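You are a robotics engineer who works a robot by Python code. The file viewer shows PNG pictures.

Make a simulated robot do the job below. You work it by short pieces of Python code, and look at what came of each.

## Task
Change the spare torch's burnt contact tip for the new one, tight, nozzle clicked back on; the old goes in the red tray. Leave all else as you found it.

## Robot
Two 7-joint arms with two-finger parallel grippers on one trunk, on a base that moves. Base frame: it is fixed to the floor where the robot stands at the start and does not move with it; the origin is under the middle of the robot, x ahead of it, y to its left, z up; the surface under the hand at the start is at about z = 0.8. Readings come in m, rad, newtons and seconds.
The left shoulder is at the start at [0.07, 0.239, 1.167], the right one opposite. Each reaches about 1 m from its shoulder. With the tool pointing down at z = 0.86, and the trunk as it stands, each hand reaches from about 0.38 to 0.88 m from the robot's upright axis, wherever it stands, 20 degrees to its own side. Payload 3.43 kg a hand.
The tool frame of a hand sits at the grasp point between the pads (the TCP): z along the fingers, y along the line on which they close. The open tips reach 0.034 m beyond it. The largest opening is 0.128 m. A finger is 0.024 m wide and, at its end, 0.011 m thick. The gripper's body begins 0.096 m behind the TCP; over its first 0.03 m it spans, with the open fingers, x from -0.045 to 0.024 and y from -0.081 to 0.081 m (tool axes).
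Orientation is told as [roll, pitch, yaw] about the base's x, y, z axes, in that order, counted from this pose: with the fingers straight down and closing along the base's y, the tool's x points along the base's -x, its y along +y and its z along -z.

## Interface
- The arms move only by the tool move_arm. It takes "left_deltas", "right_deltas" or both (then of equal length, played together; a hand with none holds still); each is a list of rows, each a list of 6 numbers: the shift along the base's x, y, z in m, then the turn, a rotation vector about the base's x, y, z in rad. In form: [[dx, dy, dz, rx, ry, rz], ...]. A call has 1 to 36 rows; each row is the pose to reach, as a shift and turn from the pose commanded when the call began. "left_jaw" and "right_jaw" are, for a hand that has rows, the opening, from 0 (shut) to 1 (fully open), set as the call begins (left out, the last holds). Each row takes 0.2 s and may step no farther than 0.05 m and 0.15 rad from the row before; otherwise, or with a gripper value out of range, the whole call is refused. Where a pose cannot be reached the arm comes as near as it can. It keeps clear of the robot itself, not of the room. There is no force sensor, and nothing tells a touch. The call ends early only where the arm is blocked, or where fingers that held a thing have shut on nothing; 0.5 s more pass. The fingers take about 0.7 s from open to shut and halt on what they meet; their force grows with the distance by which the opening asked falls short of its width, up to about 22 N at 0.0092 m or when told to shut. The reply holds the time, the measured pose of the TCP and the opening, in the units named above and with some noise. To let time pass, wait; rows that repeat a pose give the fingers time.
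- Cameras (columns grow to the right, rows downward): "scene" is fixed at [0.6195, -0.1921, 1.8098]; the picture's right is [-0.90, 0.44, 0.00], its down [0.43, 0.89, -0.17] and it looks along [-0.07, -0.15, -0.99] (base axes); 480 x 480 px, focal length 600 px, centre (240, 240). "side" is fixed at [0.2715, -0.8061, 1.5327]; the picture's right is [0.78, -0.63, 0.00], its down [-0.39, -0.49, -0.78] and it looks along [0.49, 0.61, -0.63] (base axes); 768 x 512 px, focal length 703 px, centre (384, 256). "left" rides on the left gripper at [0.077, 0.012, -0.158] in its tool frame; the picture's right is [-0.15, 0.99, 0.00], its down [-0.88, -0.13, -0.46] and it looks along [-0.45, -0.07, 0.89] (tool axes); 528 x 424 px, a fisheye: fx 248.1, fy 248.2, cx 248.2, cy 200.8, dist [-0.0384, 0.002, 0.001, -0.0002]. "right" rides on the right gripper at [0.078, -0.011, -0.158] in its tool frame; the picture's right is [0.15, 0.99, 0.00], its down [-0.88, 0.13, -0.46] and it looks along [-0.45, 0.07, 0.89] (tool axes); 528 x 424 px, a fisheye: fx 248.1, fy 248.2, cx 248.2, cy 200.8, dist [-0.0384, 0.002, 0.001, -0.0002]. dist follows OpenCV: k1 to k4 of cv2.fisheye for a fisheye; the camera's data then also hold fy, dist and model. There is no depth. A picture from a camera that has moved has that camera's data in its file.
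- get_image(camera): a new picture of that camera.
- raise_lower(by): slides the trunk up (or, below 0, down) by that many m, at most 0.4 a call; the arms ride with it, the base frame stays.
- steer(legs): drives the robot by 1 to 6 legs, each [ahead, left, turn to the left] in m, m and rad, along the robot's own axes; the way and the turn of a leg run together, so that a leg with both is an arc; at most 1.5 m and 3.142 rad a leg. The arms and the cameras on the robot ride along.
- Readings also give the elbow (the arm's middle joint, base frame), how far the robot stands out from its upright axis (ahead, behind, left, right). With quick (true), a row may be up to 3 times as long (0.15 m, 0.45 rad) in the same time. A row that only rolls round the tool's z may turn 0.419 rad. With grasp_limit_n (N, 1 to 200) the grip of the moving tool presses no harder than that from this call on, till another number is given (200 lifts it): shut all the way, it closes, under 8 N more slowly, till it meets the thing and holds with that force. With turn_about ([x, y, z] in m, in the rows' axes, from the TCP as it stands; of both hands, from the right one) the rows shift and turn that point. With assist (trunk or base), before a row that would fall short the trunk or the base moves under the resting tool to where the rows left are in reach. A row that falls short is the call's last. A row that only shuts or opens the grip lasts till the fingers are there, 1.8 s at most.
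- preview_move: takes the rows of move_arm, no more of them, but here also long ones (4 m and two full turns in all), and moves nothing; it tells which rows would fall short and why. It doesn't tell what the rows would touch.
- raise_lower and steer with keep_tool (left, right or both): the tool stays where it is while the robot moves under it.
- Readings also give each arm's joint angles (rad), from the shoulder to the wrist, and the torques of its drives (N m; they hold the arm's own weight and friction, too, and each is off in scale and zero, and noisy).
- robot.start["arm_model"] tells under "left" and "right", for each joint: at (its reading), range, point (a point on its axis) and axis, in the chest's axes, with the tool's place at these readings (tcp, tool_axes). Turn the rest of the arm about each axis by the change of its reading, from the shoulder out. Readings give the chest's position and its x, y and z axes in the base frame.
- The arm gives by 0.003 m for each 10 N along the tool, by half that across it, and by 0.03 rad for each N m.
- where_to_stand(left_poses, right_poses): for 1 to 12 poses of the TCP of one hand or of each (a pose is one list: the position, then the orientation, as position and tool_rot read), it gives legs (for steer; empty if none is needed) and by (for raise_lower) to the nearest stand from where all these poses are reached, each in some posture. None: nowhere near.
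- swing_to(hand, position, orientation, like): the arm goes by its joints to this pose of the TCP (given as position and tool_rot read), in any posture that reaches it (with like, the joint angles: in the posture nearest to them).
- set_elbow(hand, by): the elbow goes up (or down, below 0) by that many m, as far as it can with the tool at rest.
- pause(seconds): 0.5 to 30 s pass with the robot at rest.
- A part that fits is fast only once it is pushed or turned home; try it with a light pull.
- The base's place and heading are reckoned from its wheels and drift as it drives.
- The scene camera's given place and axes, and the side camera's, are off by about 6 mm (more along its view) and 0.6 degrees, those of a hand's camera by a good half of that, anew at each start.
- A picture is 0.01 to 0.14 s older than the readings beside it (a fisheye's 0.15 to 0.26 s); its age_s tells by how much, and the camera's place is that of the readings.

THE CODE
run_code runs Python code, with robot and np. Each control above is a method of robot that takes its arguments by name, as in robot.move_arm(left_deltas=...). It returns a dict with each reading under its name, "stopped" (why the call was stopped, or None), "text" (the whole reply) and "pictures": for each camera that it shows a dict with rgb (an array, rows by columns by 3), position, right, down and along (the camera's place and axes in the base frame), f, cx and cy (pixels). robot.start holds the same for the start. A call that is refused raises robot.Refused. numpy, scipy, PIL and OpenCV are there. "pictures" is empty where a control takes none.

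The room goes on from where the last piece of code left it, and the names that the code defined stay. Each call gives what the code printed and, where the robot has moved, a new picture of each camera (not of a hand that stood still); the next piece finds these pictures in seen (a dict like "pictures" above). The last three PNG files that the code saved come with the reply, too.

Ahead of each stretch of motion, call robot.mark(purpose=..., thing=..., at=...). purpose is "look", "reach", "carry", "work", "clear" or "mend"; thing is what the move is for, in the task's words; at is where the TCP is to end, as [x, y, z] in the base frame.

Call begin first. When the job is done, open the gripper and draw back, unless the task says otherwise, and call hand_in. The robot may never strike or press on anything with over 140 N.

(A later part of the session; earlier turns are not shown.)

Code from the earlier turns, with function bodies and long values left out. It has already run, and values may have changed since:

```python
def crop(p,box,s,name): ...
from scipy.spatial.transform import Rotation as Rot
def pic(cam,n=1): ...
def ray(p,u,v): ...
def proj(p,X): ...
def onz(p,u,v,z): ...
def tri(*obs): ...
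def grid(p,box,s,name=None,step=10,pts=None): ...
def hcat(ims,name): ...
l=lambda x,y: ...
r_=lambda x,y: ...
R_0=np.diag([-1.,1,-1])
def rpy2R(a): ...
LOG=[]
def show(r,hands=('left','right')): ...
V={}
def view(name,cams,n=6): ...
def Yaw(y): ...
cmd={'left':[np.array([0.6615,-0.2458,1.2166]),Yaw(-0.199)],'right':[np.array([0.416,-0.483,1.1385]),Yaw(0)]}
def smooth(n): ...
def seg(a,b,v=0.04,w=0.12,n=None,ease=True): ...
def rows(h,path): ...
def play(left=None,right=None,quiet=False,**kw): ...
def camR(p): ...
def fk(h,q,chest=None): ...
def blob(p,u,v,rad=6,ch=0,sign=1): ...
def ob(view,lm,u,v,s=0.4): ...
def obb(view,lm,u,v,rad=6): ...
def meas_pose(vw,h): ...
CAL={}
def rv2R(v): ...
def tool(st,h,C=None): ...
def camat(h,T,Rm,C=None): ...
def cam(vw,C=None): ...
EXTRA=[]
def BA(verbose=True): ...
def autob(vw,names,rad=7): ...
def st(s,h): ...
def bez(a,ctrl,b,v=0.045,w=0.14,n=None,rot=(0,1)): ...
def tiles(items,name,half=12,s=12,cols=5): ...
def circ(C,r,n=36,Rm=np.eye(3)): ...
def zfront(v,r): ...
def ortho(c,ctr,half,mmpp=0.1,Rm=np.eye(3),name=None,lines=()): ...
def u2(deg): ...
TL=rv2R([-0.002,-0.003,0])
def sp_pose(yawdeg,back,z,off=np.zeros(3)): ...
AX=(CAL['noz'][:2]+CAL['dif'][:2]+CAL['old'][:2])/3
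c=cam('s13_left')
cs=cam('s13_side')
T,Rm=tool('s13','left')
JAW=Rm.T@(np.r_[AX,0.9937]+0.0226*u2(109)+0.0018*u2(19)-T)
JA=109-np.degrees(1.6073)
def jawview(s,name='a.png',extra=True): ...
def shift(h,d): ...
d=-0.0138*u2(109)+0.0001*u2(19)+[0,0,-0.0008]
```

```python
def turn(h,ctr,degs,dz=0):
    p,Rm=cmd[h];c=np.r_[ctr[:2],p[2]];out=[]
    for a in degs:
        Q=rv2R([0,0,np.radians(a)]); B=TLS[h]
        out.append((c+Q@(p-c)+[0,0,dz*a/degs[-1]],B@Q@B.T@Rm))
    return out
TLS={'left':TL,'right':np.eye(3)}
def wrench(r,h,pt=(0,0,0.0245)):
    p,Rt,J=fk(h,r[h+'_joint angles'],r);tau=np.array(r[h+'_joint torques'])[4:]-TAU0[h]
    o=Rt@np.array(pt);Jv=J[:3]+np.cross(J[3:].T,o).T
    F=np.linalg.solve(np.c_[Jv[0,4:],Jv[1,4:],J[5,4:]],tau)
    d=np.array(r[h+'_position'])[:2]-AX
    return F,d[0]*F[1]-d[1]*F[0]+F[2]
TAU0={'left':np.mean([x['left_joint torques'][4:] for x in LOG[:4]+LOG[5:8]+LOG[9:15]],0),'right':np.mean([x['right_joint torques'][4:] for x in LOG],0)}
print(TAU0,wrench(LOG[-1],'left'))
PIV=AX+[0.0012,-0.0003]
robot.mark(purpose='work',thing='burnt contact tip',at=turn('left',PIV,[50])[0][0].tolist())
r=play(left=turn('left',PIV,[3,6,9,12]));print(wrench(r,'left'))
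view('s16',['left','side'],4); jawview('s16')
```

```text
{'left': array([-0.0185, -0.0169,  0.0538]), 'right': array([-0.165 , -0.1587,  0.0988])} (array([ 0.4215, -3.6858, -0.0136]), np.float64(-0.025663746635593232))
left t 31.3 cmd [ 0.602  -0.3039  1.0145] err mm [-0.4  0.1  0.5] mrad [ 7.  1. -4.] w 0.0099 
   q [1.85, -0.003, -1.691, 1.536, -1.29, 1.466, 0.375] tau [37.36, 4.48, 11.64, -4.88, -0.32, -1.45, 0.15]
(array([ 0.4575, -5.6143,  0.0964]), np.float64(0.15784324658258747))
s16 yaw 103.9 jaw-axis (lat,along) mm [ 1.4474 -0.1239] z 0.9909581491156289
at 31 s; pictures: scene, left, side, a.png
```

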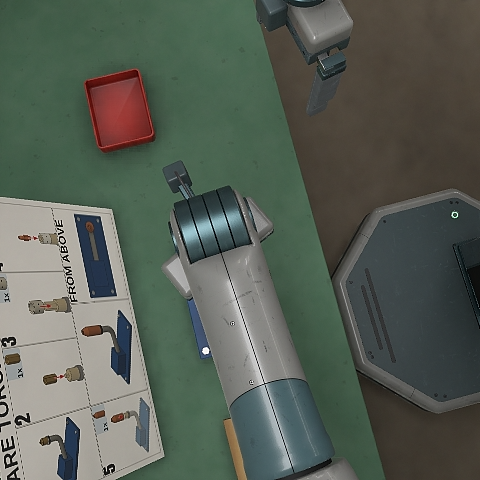

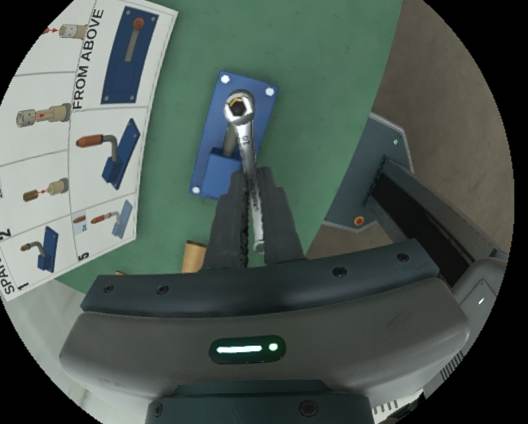

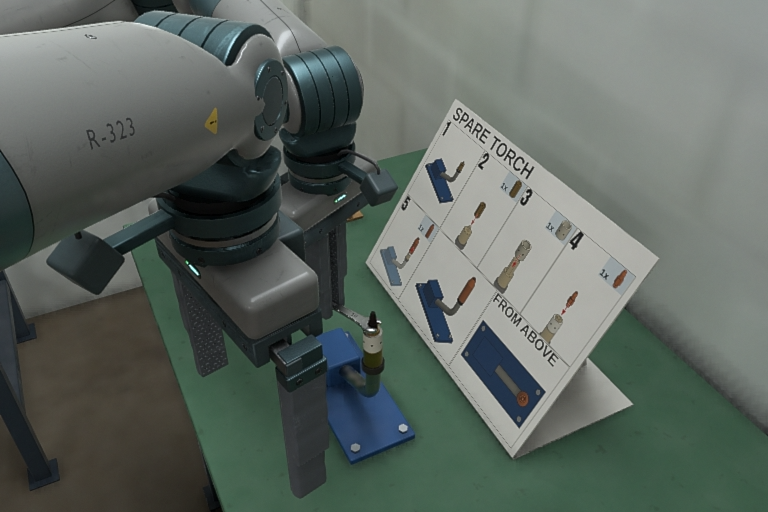

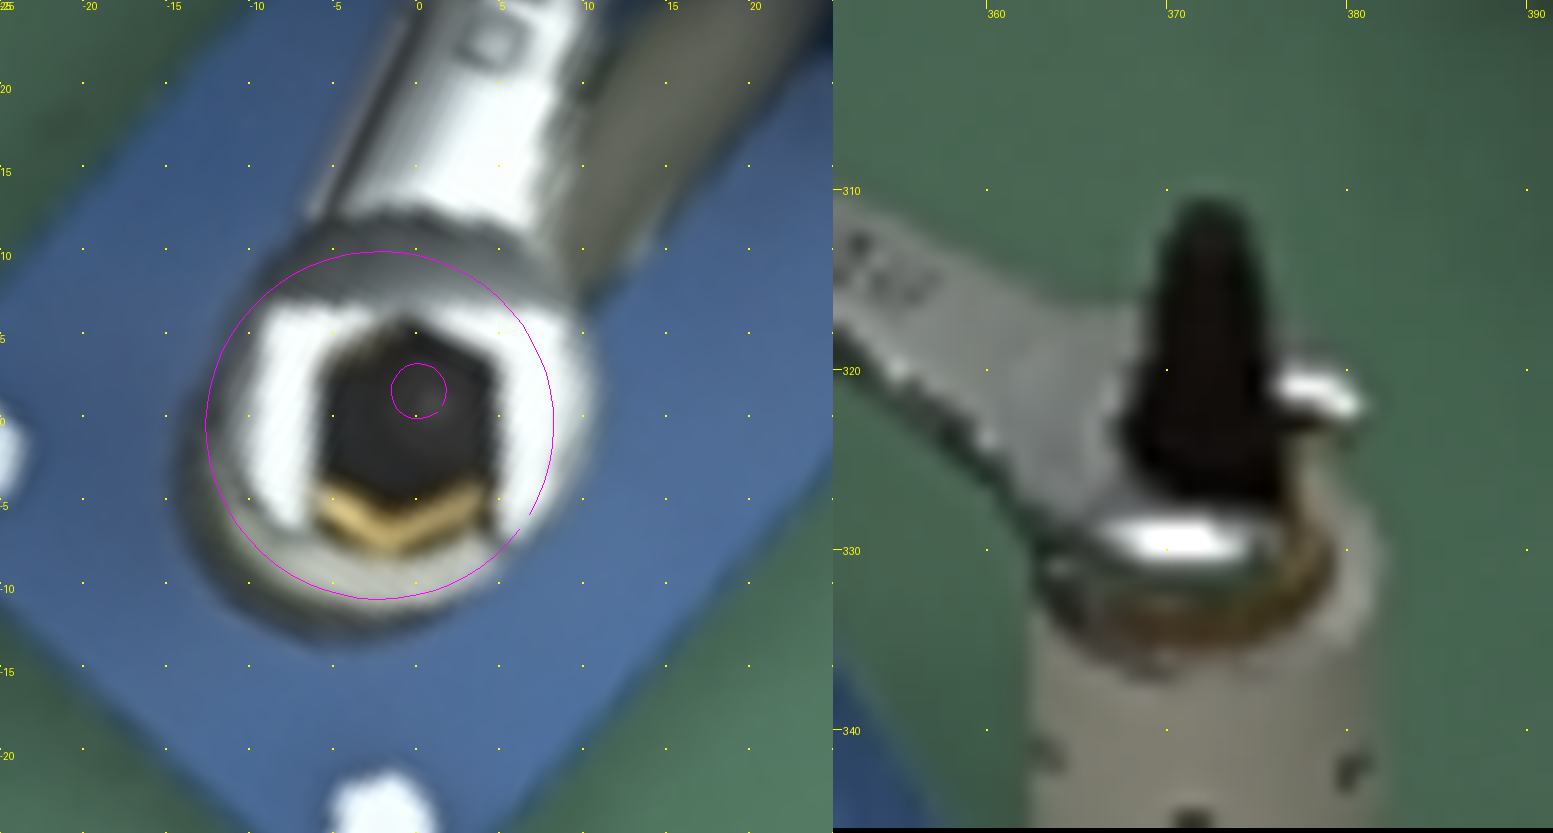

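```python
view('s16',['left','side'],10)
for s in ['s14','s15','s16']: autob(s+'_left',['b1','b2','b4'])
BA(False)
def hexl(af,deg,o=(0,0)): return [(o[0]+af/np.sqrt(3)*np.cos(np.radians(deg+60*i)),o[1]+af/np.sqrt(3)*np.sin(np.radians(deg+60*i))) for i in range(7)]
def gam(c,g=0.6): 
    c=dict(c);c['rgb']=(255*(c['rgb']/255.)**g).astype(np.uint8);return c
hcat([ortho(gam(cam(s+'_left')),[*AX,0.9868],0.012,0.05,lines=[hexl(13,48)]) for s in ['s14','s15','s16']],'a.png')
hcat([grid(gam(V[s+'_side']),(358,308,388,352),16) for s in ['s13','s15','s16']],'b.png')
# card, seen from close by the left camera
c=cam('s13_left');O=CAL['cBL'];ex=CAL['cBR']-O;W=np.linalg.norm(ex);ex/=W
o_,d_=ray(cam('s8_side'),659.2,257.8);tp=o_+d_*((CAL['cBR']-o_)@ex)/(d_@ex);ey=tp-CAL['cBR'];Hh=np.linalg.norm(ey);ey/=Hh;print(W,Hh,tp)
ortho(c,O+ex*W*.55+ey*Hh*.55,0.18,0.3,np.c_[ex,ey,np.cross(ex,ey)],'c.png')
```

```text
0.4220355915821484 0.30252778177728945 [ 0.8734 -0.5341  1.067 ]
at 31 s; pictures: a.png, b.png, c.png
```

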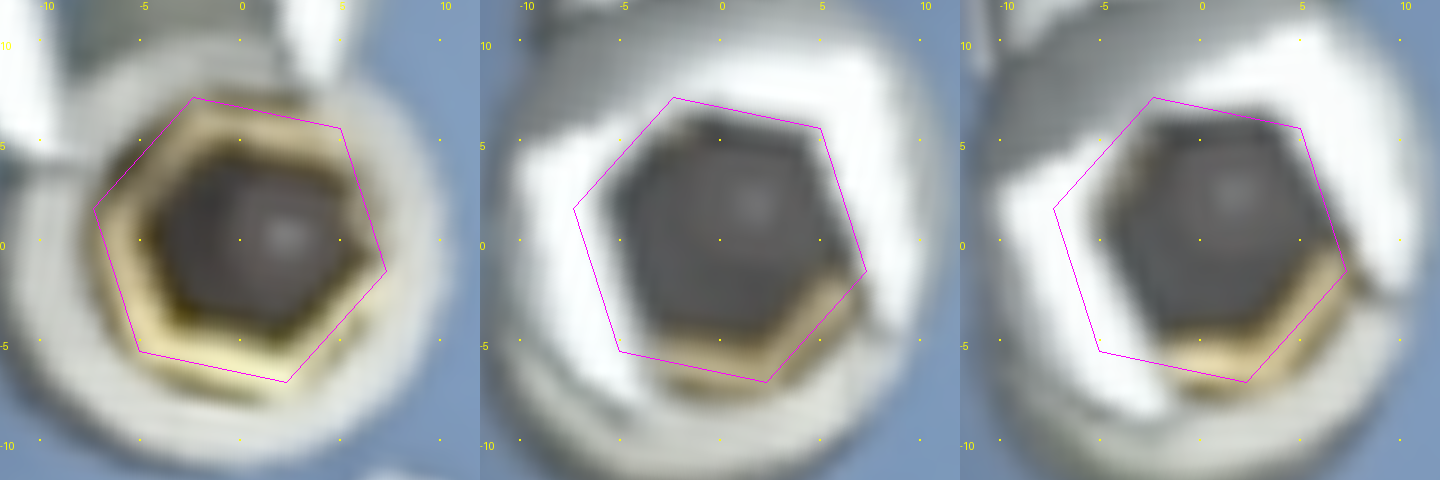

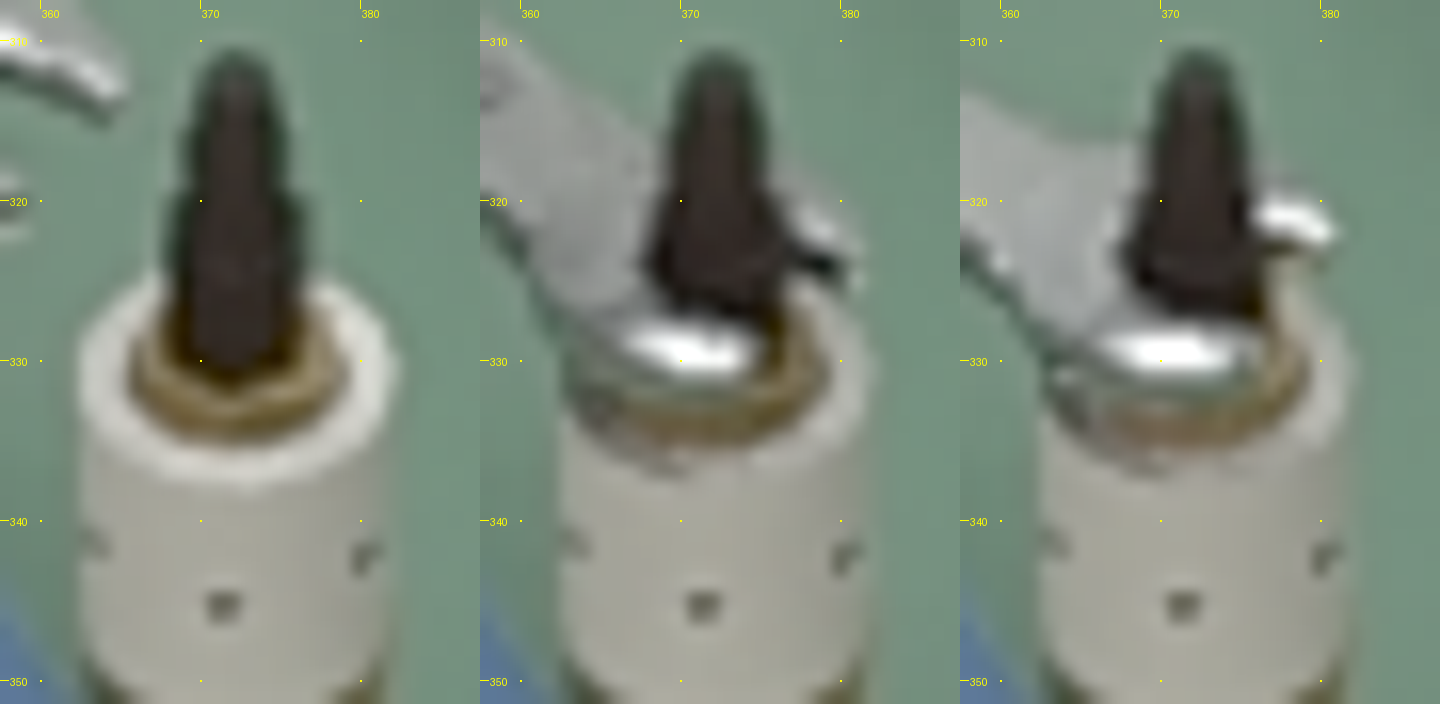

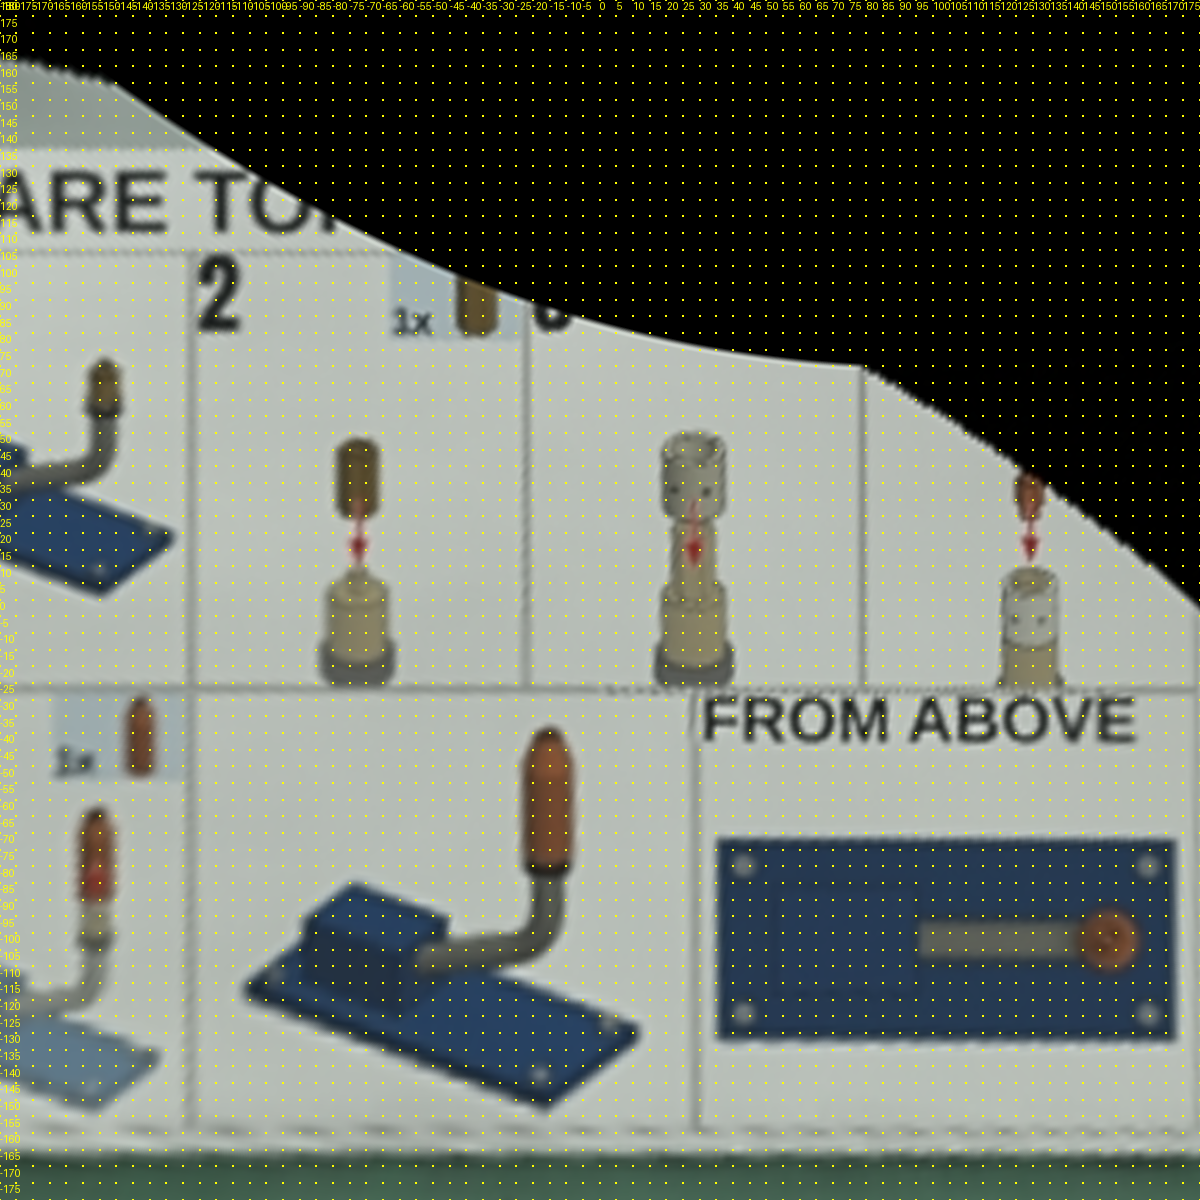

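```python
PIV=PIV+[0,0.0006]
pth=[(p+[0,0.0007,0.0003],Q) for p,Q in turn('left',PIV-[0,0.0006],[4,10,16,22])]
r=play(left=pth);print(wrench(r,'left'))
view('s17',['left','side'],8)
autob('s17_left',['b1','b2','b4']);BA(False); jawview('s17')
hcat([ortho(gam(cam(s+'_left')),[*AX,0.9868],0.012,0.05,lines=[hexl(13,48)]) for s in ['s15','s16','s17']],'b.png')
```

```text
left t 32.9 cmd [ 0.5805 -0.3139  1.0148] err mm [-2.   0.3 -0.6] mrad [3. 1. 1.] w 0.0099 
   q [1.881, -0.033, -1.716, 1.564, -1.26, 1.424, 0.808] tau [36.69, 5.39, 11.0, -4.59, -0.39, -0.45, -0.03]
(array([ 1.0774, -1.8822, -0.0837]), np.float64(-0.06506005296056454))
s17 yaw 126.0 jaw-axis (lat,along) mm [0.2225 0.6537] z 0.9909337612165144
at 33 s; pictures: scene, left, side, a.png, b.png
```

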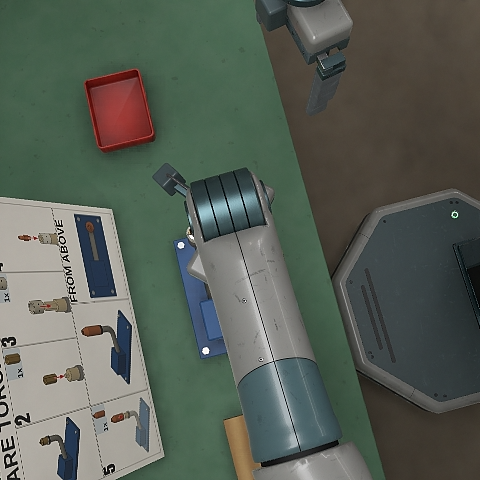

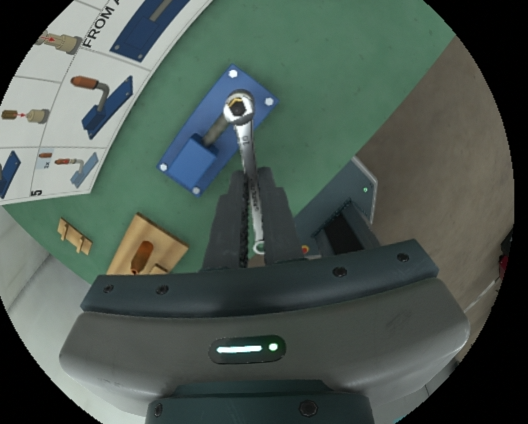

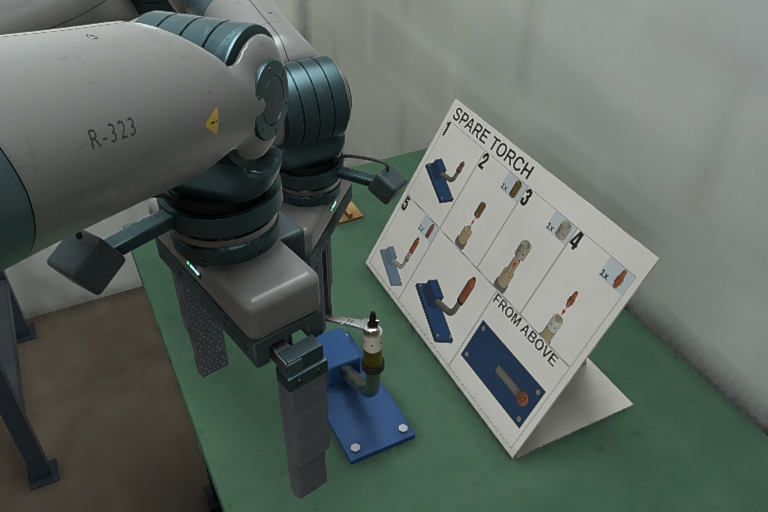

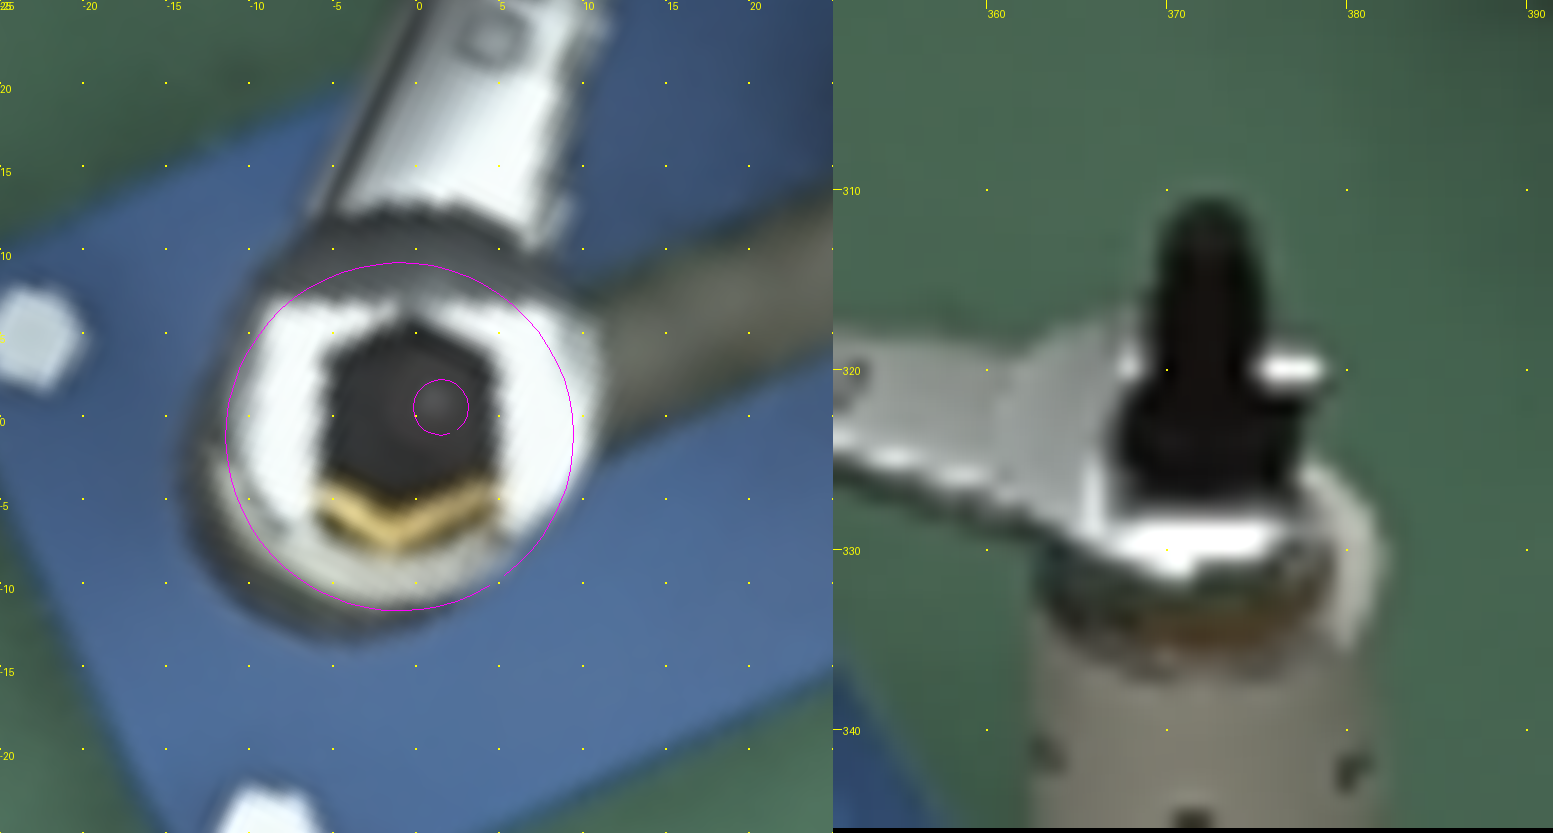

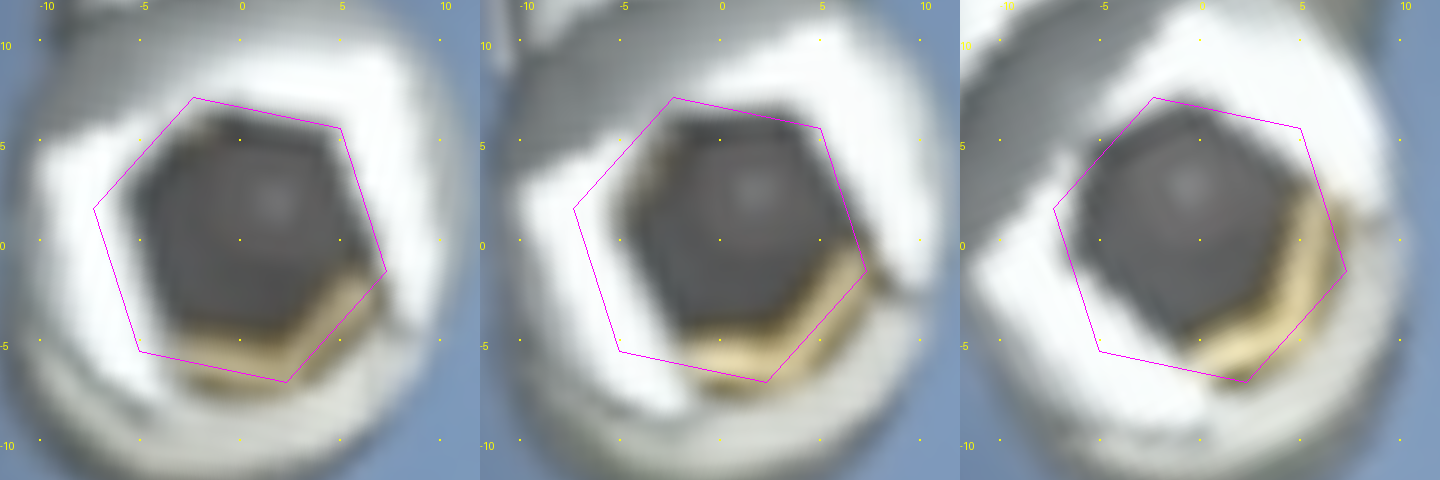

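```python
robot.mark(purpose='mend',thing='tip holder',at=turn('left',PIV,[-36])[0][0].tolist())
def yaw_of(Rm): return np.degrees(Rot.from_matrix(Rm@R_0).as_euler('xyz')[2])
r=play(left=turn('left',PIV,[-5,-12,-19,-25,-29]));print(yaw_of(cmd['left'][1]),wrench(r,'left'))
for i in range(2):
    if wrench(r,'left')[1]<-0.35: break
    r=play(left=turn('left',PIV,[-3.5]));print(yaw_of(cmd['left'][1]),wrench(r,'left'))
view('s18',['left','side'],6)
autob('s18_left',['b1','b2','b4']);BA(False); jawview('s18')
hcat([ortho(gam(cam(s+'_left')),[*AX,0.9868],0.012,0.05,lines=[hexl(13,48)]) for s in ['s15','s17','s18']],'b.png')
```

```text
left t 34.6 cmd [ 0.6096 -0.3016  1.0148] err mm [-1.6  0.4  0.9] mrad [ 9. -1.  2.] w 0.0098 
   q [1.838, 0.002, -1.677, 1.524, -1.306, 1.487, 0.246] tau [38.96, 5.47, 11.88, -5.22, -0.77, -0.77, -0.07]
96.99981589176127 (array([ 2.4766, -3.215 , -0.1236]), np.float64(-0.2495364780219701))
left t 35.3 cmd [ 0.6135 -0.3012  1.0148] err mm [-0.7  0.7  0.5] mrad [5. 5. 6.] w 0.0098 
   q [1.829, 0.005, -1.67, 1.51, -1.307, 1.492, 0.175] tau [38.76, 5.83, 11.33, -5.43, -1.0, -0.9, 0.07]
93.49982066540318 (array([ 3.3953, -3.7794,  0.0165]), np.float64(-0.18265884840323504))
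left t 36.0 cmd [ 0.6173 -0.301   1.0148] err mm [-1.8 -0.1  1.5] mrad [6. 0. 5.] w 0.0098 
   q [1.826, 0.005, -1.669, 1.504, -1.314, 1.497, 0.108] tau [39.21, 4.84, 11.52, -5.09, -0.86, -0.77, 0.01]
89.9998281125039 (array([ 2.9108, -3.2075, -0.0436]), np.float64(-0.22135980994032722))
s18 yaw 90.4 jaw-axis (lat,along) mm [0.5508 0.5164] z 0.991336821331521
at 36 s; pictures: scene, left, side, a.png, b.png
```

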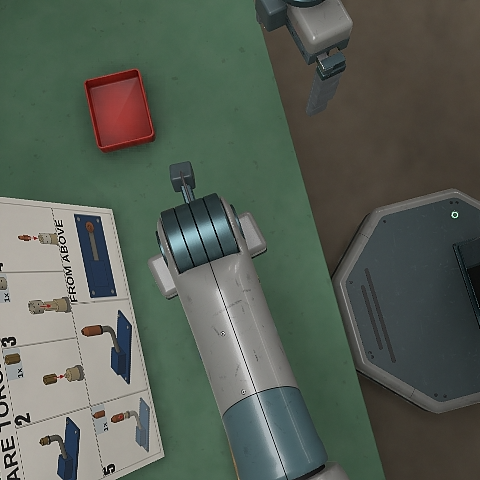

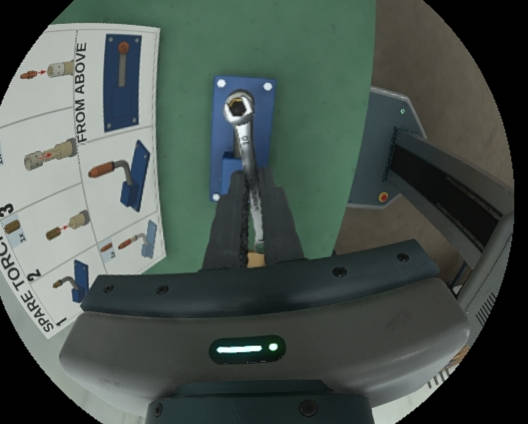

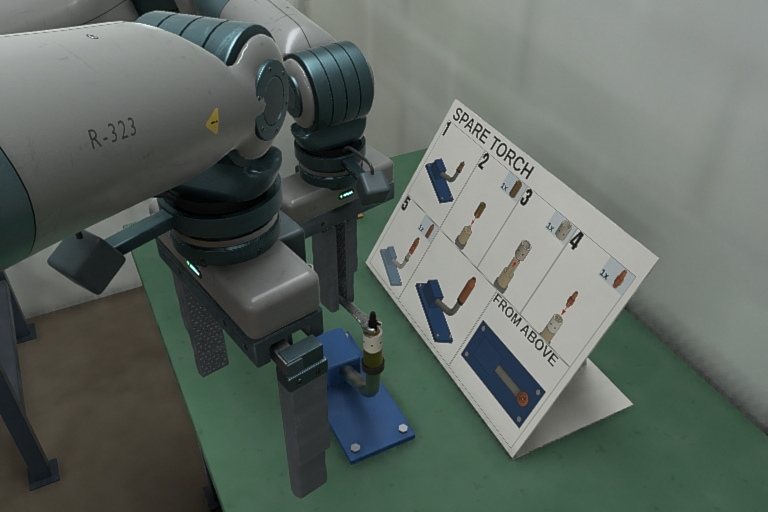

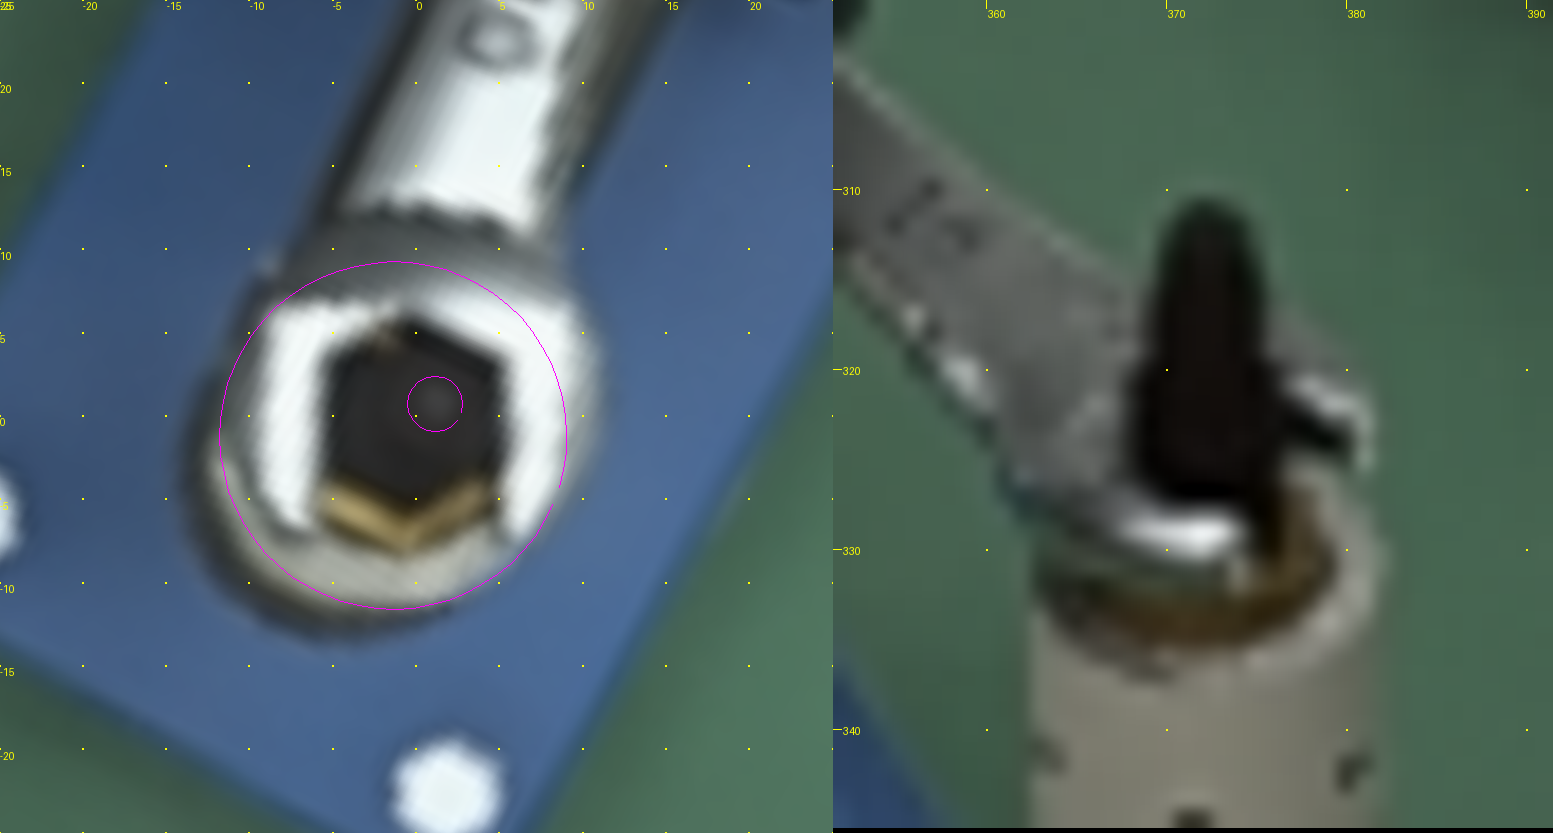

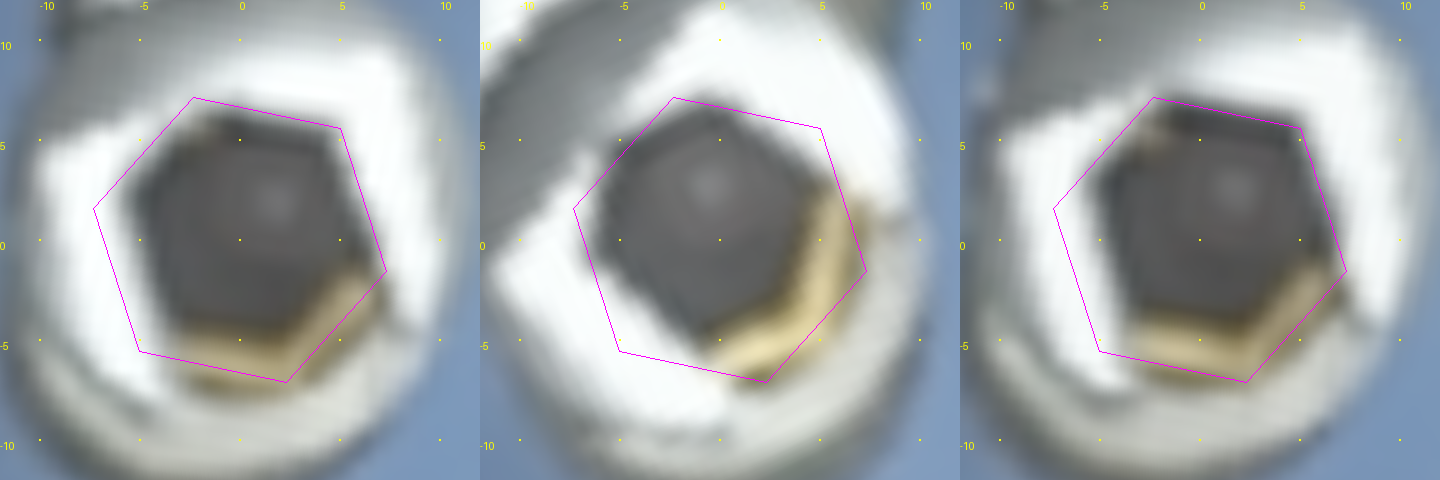

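```python
for i in range(3):
    r=play(left=turn('left',PIV,[-3]));print(yaw_of(cmd['left'][1]),wrench(r,'left'))
    if wrench(r,'left')[1]<-0.38: break
view('s19',['left','side'],6)
autob('s19_left',['b1','b2','b4']);BA(False); jawview('s19')
hcat([ortho(gam(cam(s+'_left')),[*AX,0.9868],0.012,0.05,lines=[hexl(13,48)]) for s in ['s15','s18','s19']],'b.png')
```

```text
left t 36.6 cmd [ 0.6206 -0.301   1.0148] err mm [-2.3  1.9  0.7] mrad [ 3.  5. 13.] w 0.0099 
   q [1.819, 0.007, -1.663, 1.494, -1.316, 1.503, 0.052] tau [38.59, 3.86, 12.12, -4.66, -0.82, -0.99, -0.22]
86.99983654047831 (array([ 2.6509, -3.9995, -0.2735]), np.float64(-0.4498242661974935))
s19 yaw 87.9 jaw-axis (lat,along) mm [0.6152 1.0741] z 0.9915696727774093
at 37 s; pictures: scene, left, side, a.png, b.png
```

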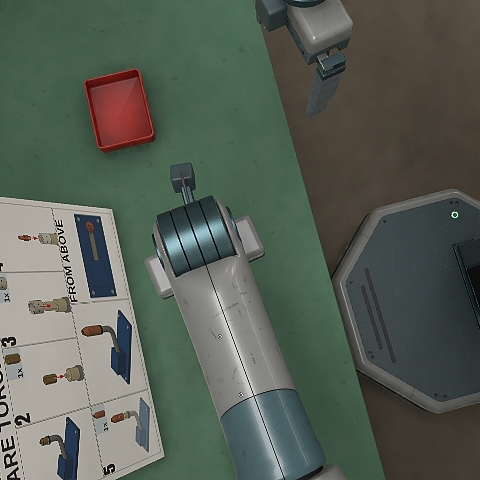

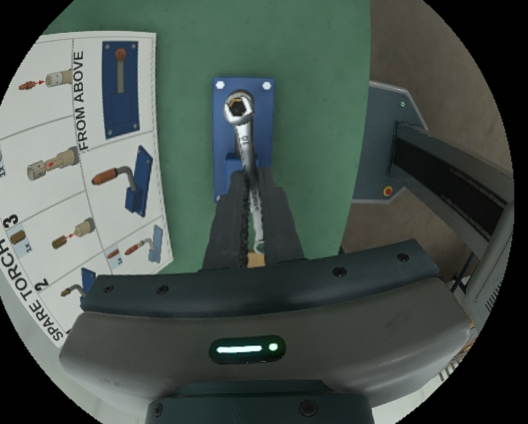

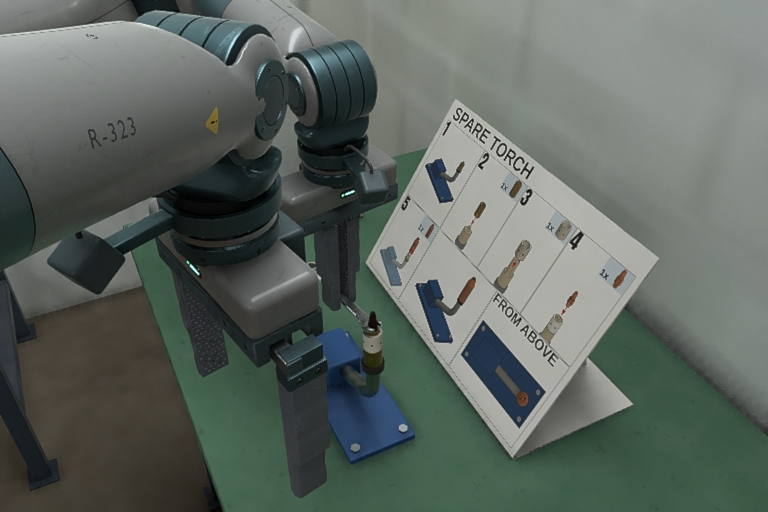

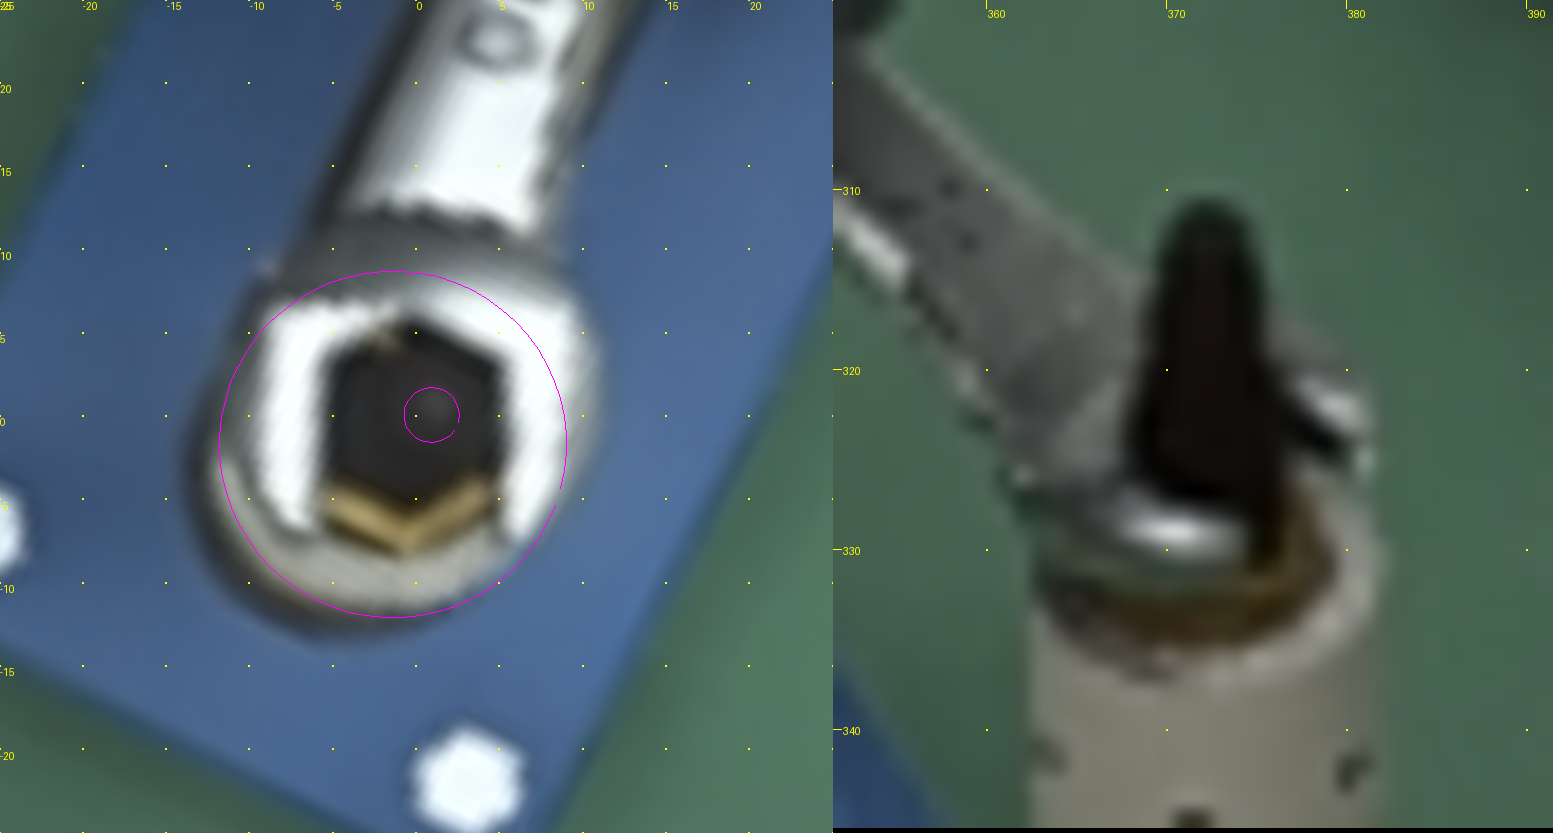

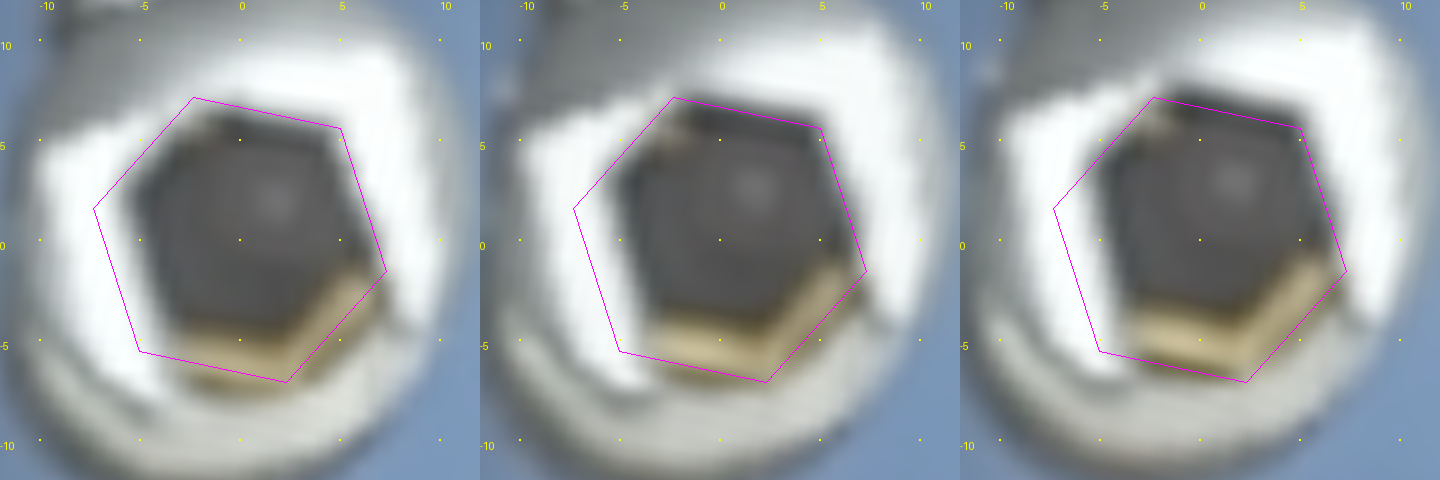

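```python
p1=turn('left',PIV,[3.2])[0]
SP_ON=p1
robot.mark(purpose='clear',thing='spanner',at=[0.59,-0.13,1.02])
lp=[p1]+[(p1[0]+u2(107)*d,p1[1]) for d in (0.004,0.010,0.022)]
r=play(left=lp)
LWAIT=(np.array([0.60,-0.13,1.02]),p1[1])
tg=(np.r_[AX,1.0],Yaw(np.radians(47)))
robot.mark(purpose='reach',thing='diffuser',at=tg[0].tolist())
rp=bez(cmd['right'],[[*AX,1.12]],tg);rp+=rp[-1:]
print(robot.preview_move(right_deltas=rows('right',rp))['text'])
r=play(left=seg(cmd['left'],LWAIT),right=rp,right_jaw=0.36)
view('s20',['left','right','side'],6)
c=cam('s20_right');st('s20','right')
hcat([grid(c,(195,100,310,235),6,pts=proj(c,[CAL[k] for k in ['dif','old','b1','b2','b3']])),grid(V['s20_side'],(315,290,425,400),7)],'a.png')
```

```text
left t 38.6 cmd [ 0.6106 -0.28    1.0148] err mm [-0.4  1.5 -0.4] mrad [ 2. -3.  1.] w 0.0098 
   q [1.829, 0.061, -1.665, 1.595, -1.321, 1.487, 0.141] tau [36.84, 5.6, 10.74, -2.78, -0.14, -0.06, 0.02]
right hand would fall short: row 8, 9, 10, 11 (row 8: the arm would meet the other arm; short by 0.004 m and 0.017 rad; the last pose is in reach with the trunk moved by -0.05 m; with assist the robot looks for a place from which the rows are in reach)
left t 41.8 cmd [ 0.6  -0.13  1.02] err mm [-0.6  1.6  2.1] mrad [2. 2. 2.] w 0.0098 
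   q [1.873, 0.401, -1.677, 1.983, -1.314, 1.473, 0.183] tau [34.64, 1.73, 11.41, -2.81, -0.02, -0.03, 0.09]
right t 41.8 cmd [ 0.6175 -0.3644  1.    ] err mm [-1.7  0.5  1.7] mrad [-1.  4.  3.] w 0.0459 
   q [-0.986, 2.559, 0.953, 1.916, 1.962, -1.185, 0.082] tau [22.19, 3.74, 7.41, -3.2, -0.04, -0.18, 0.06]
s20 right T [ 0.6159 -0.3643  1.0025] rpy [0.0016 0.0038 0.8224] T-cmd mm [-1.6  0.   2.5]
at 42 s; pictures: scene, right, left, side, a.png
```

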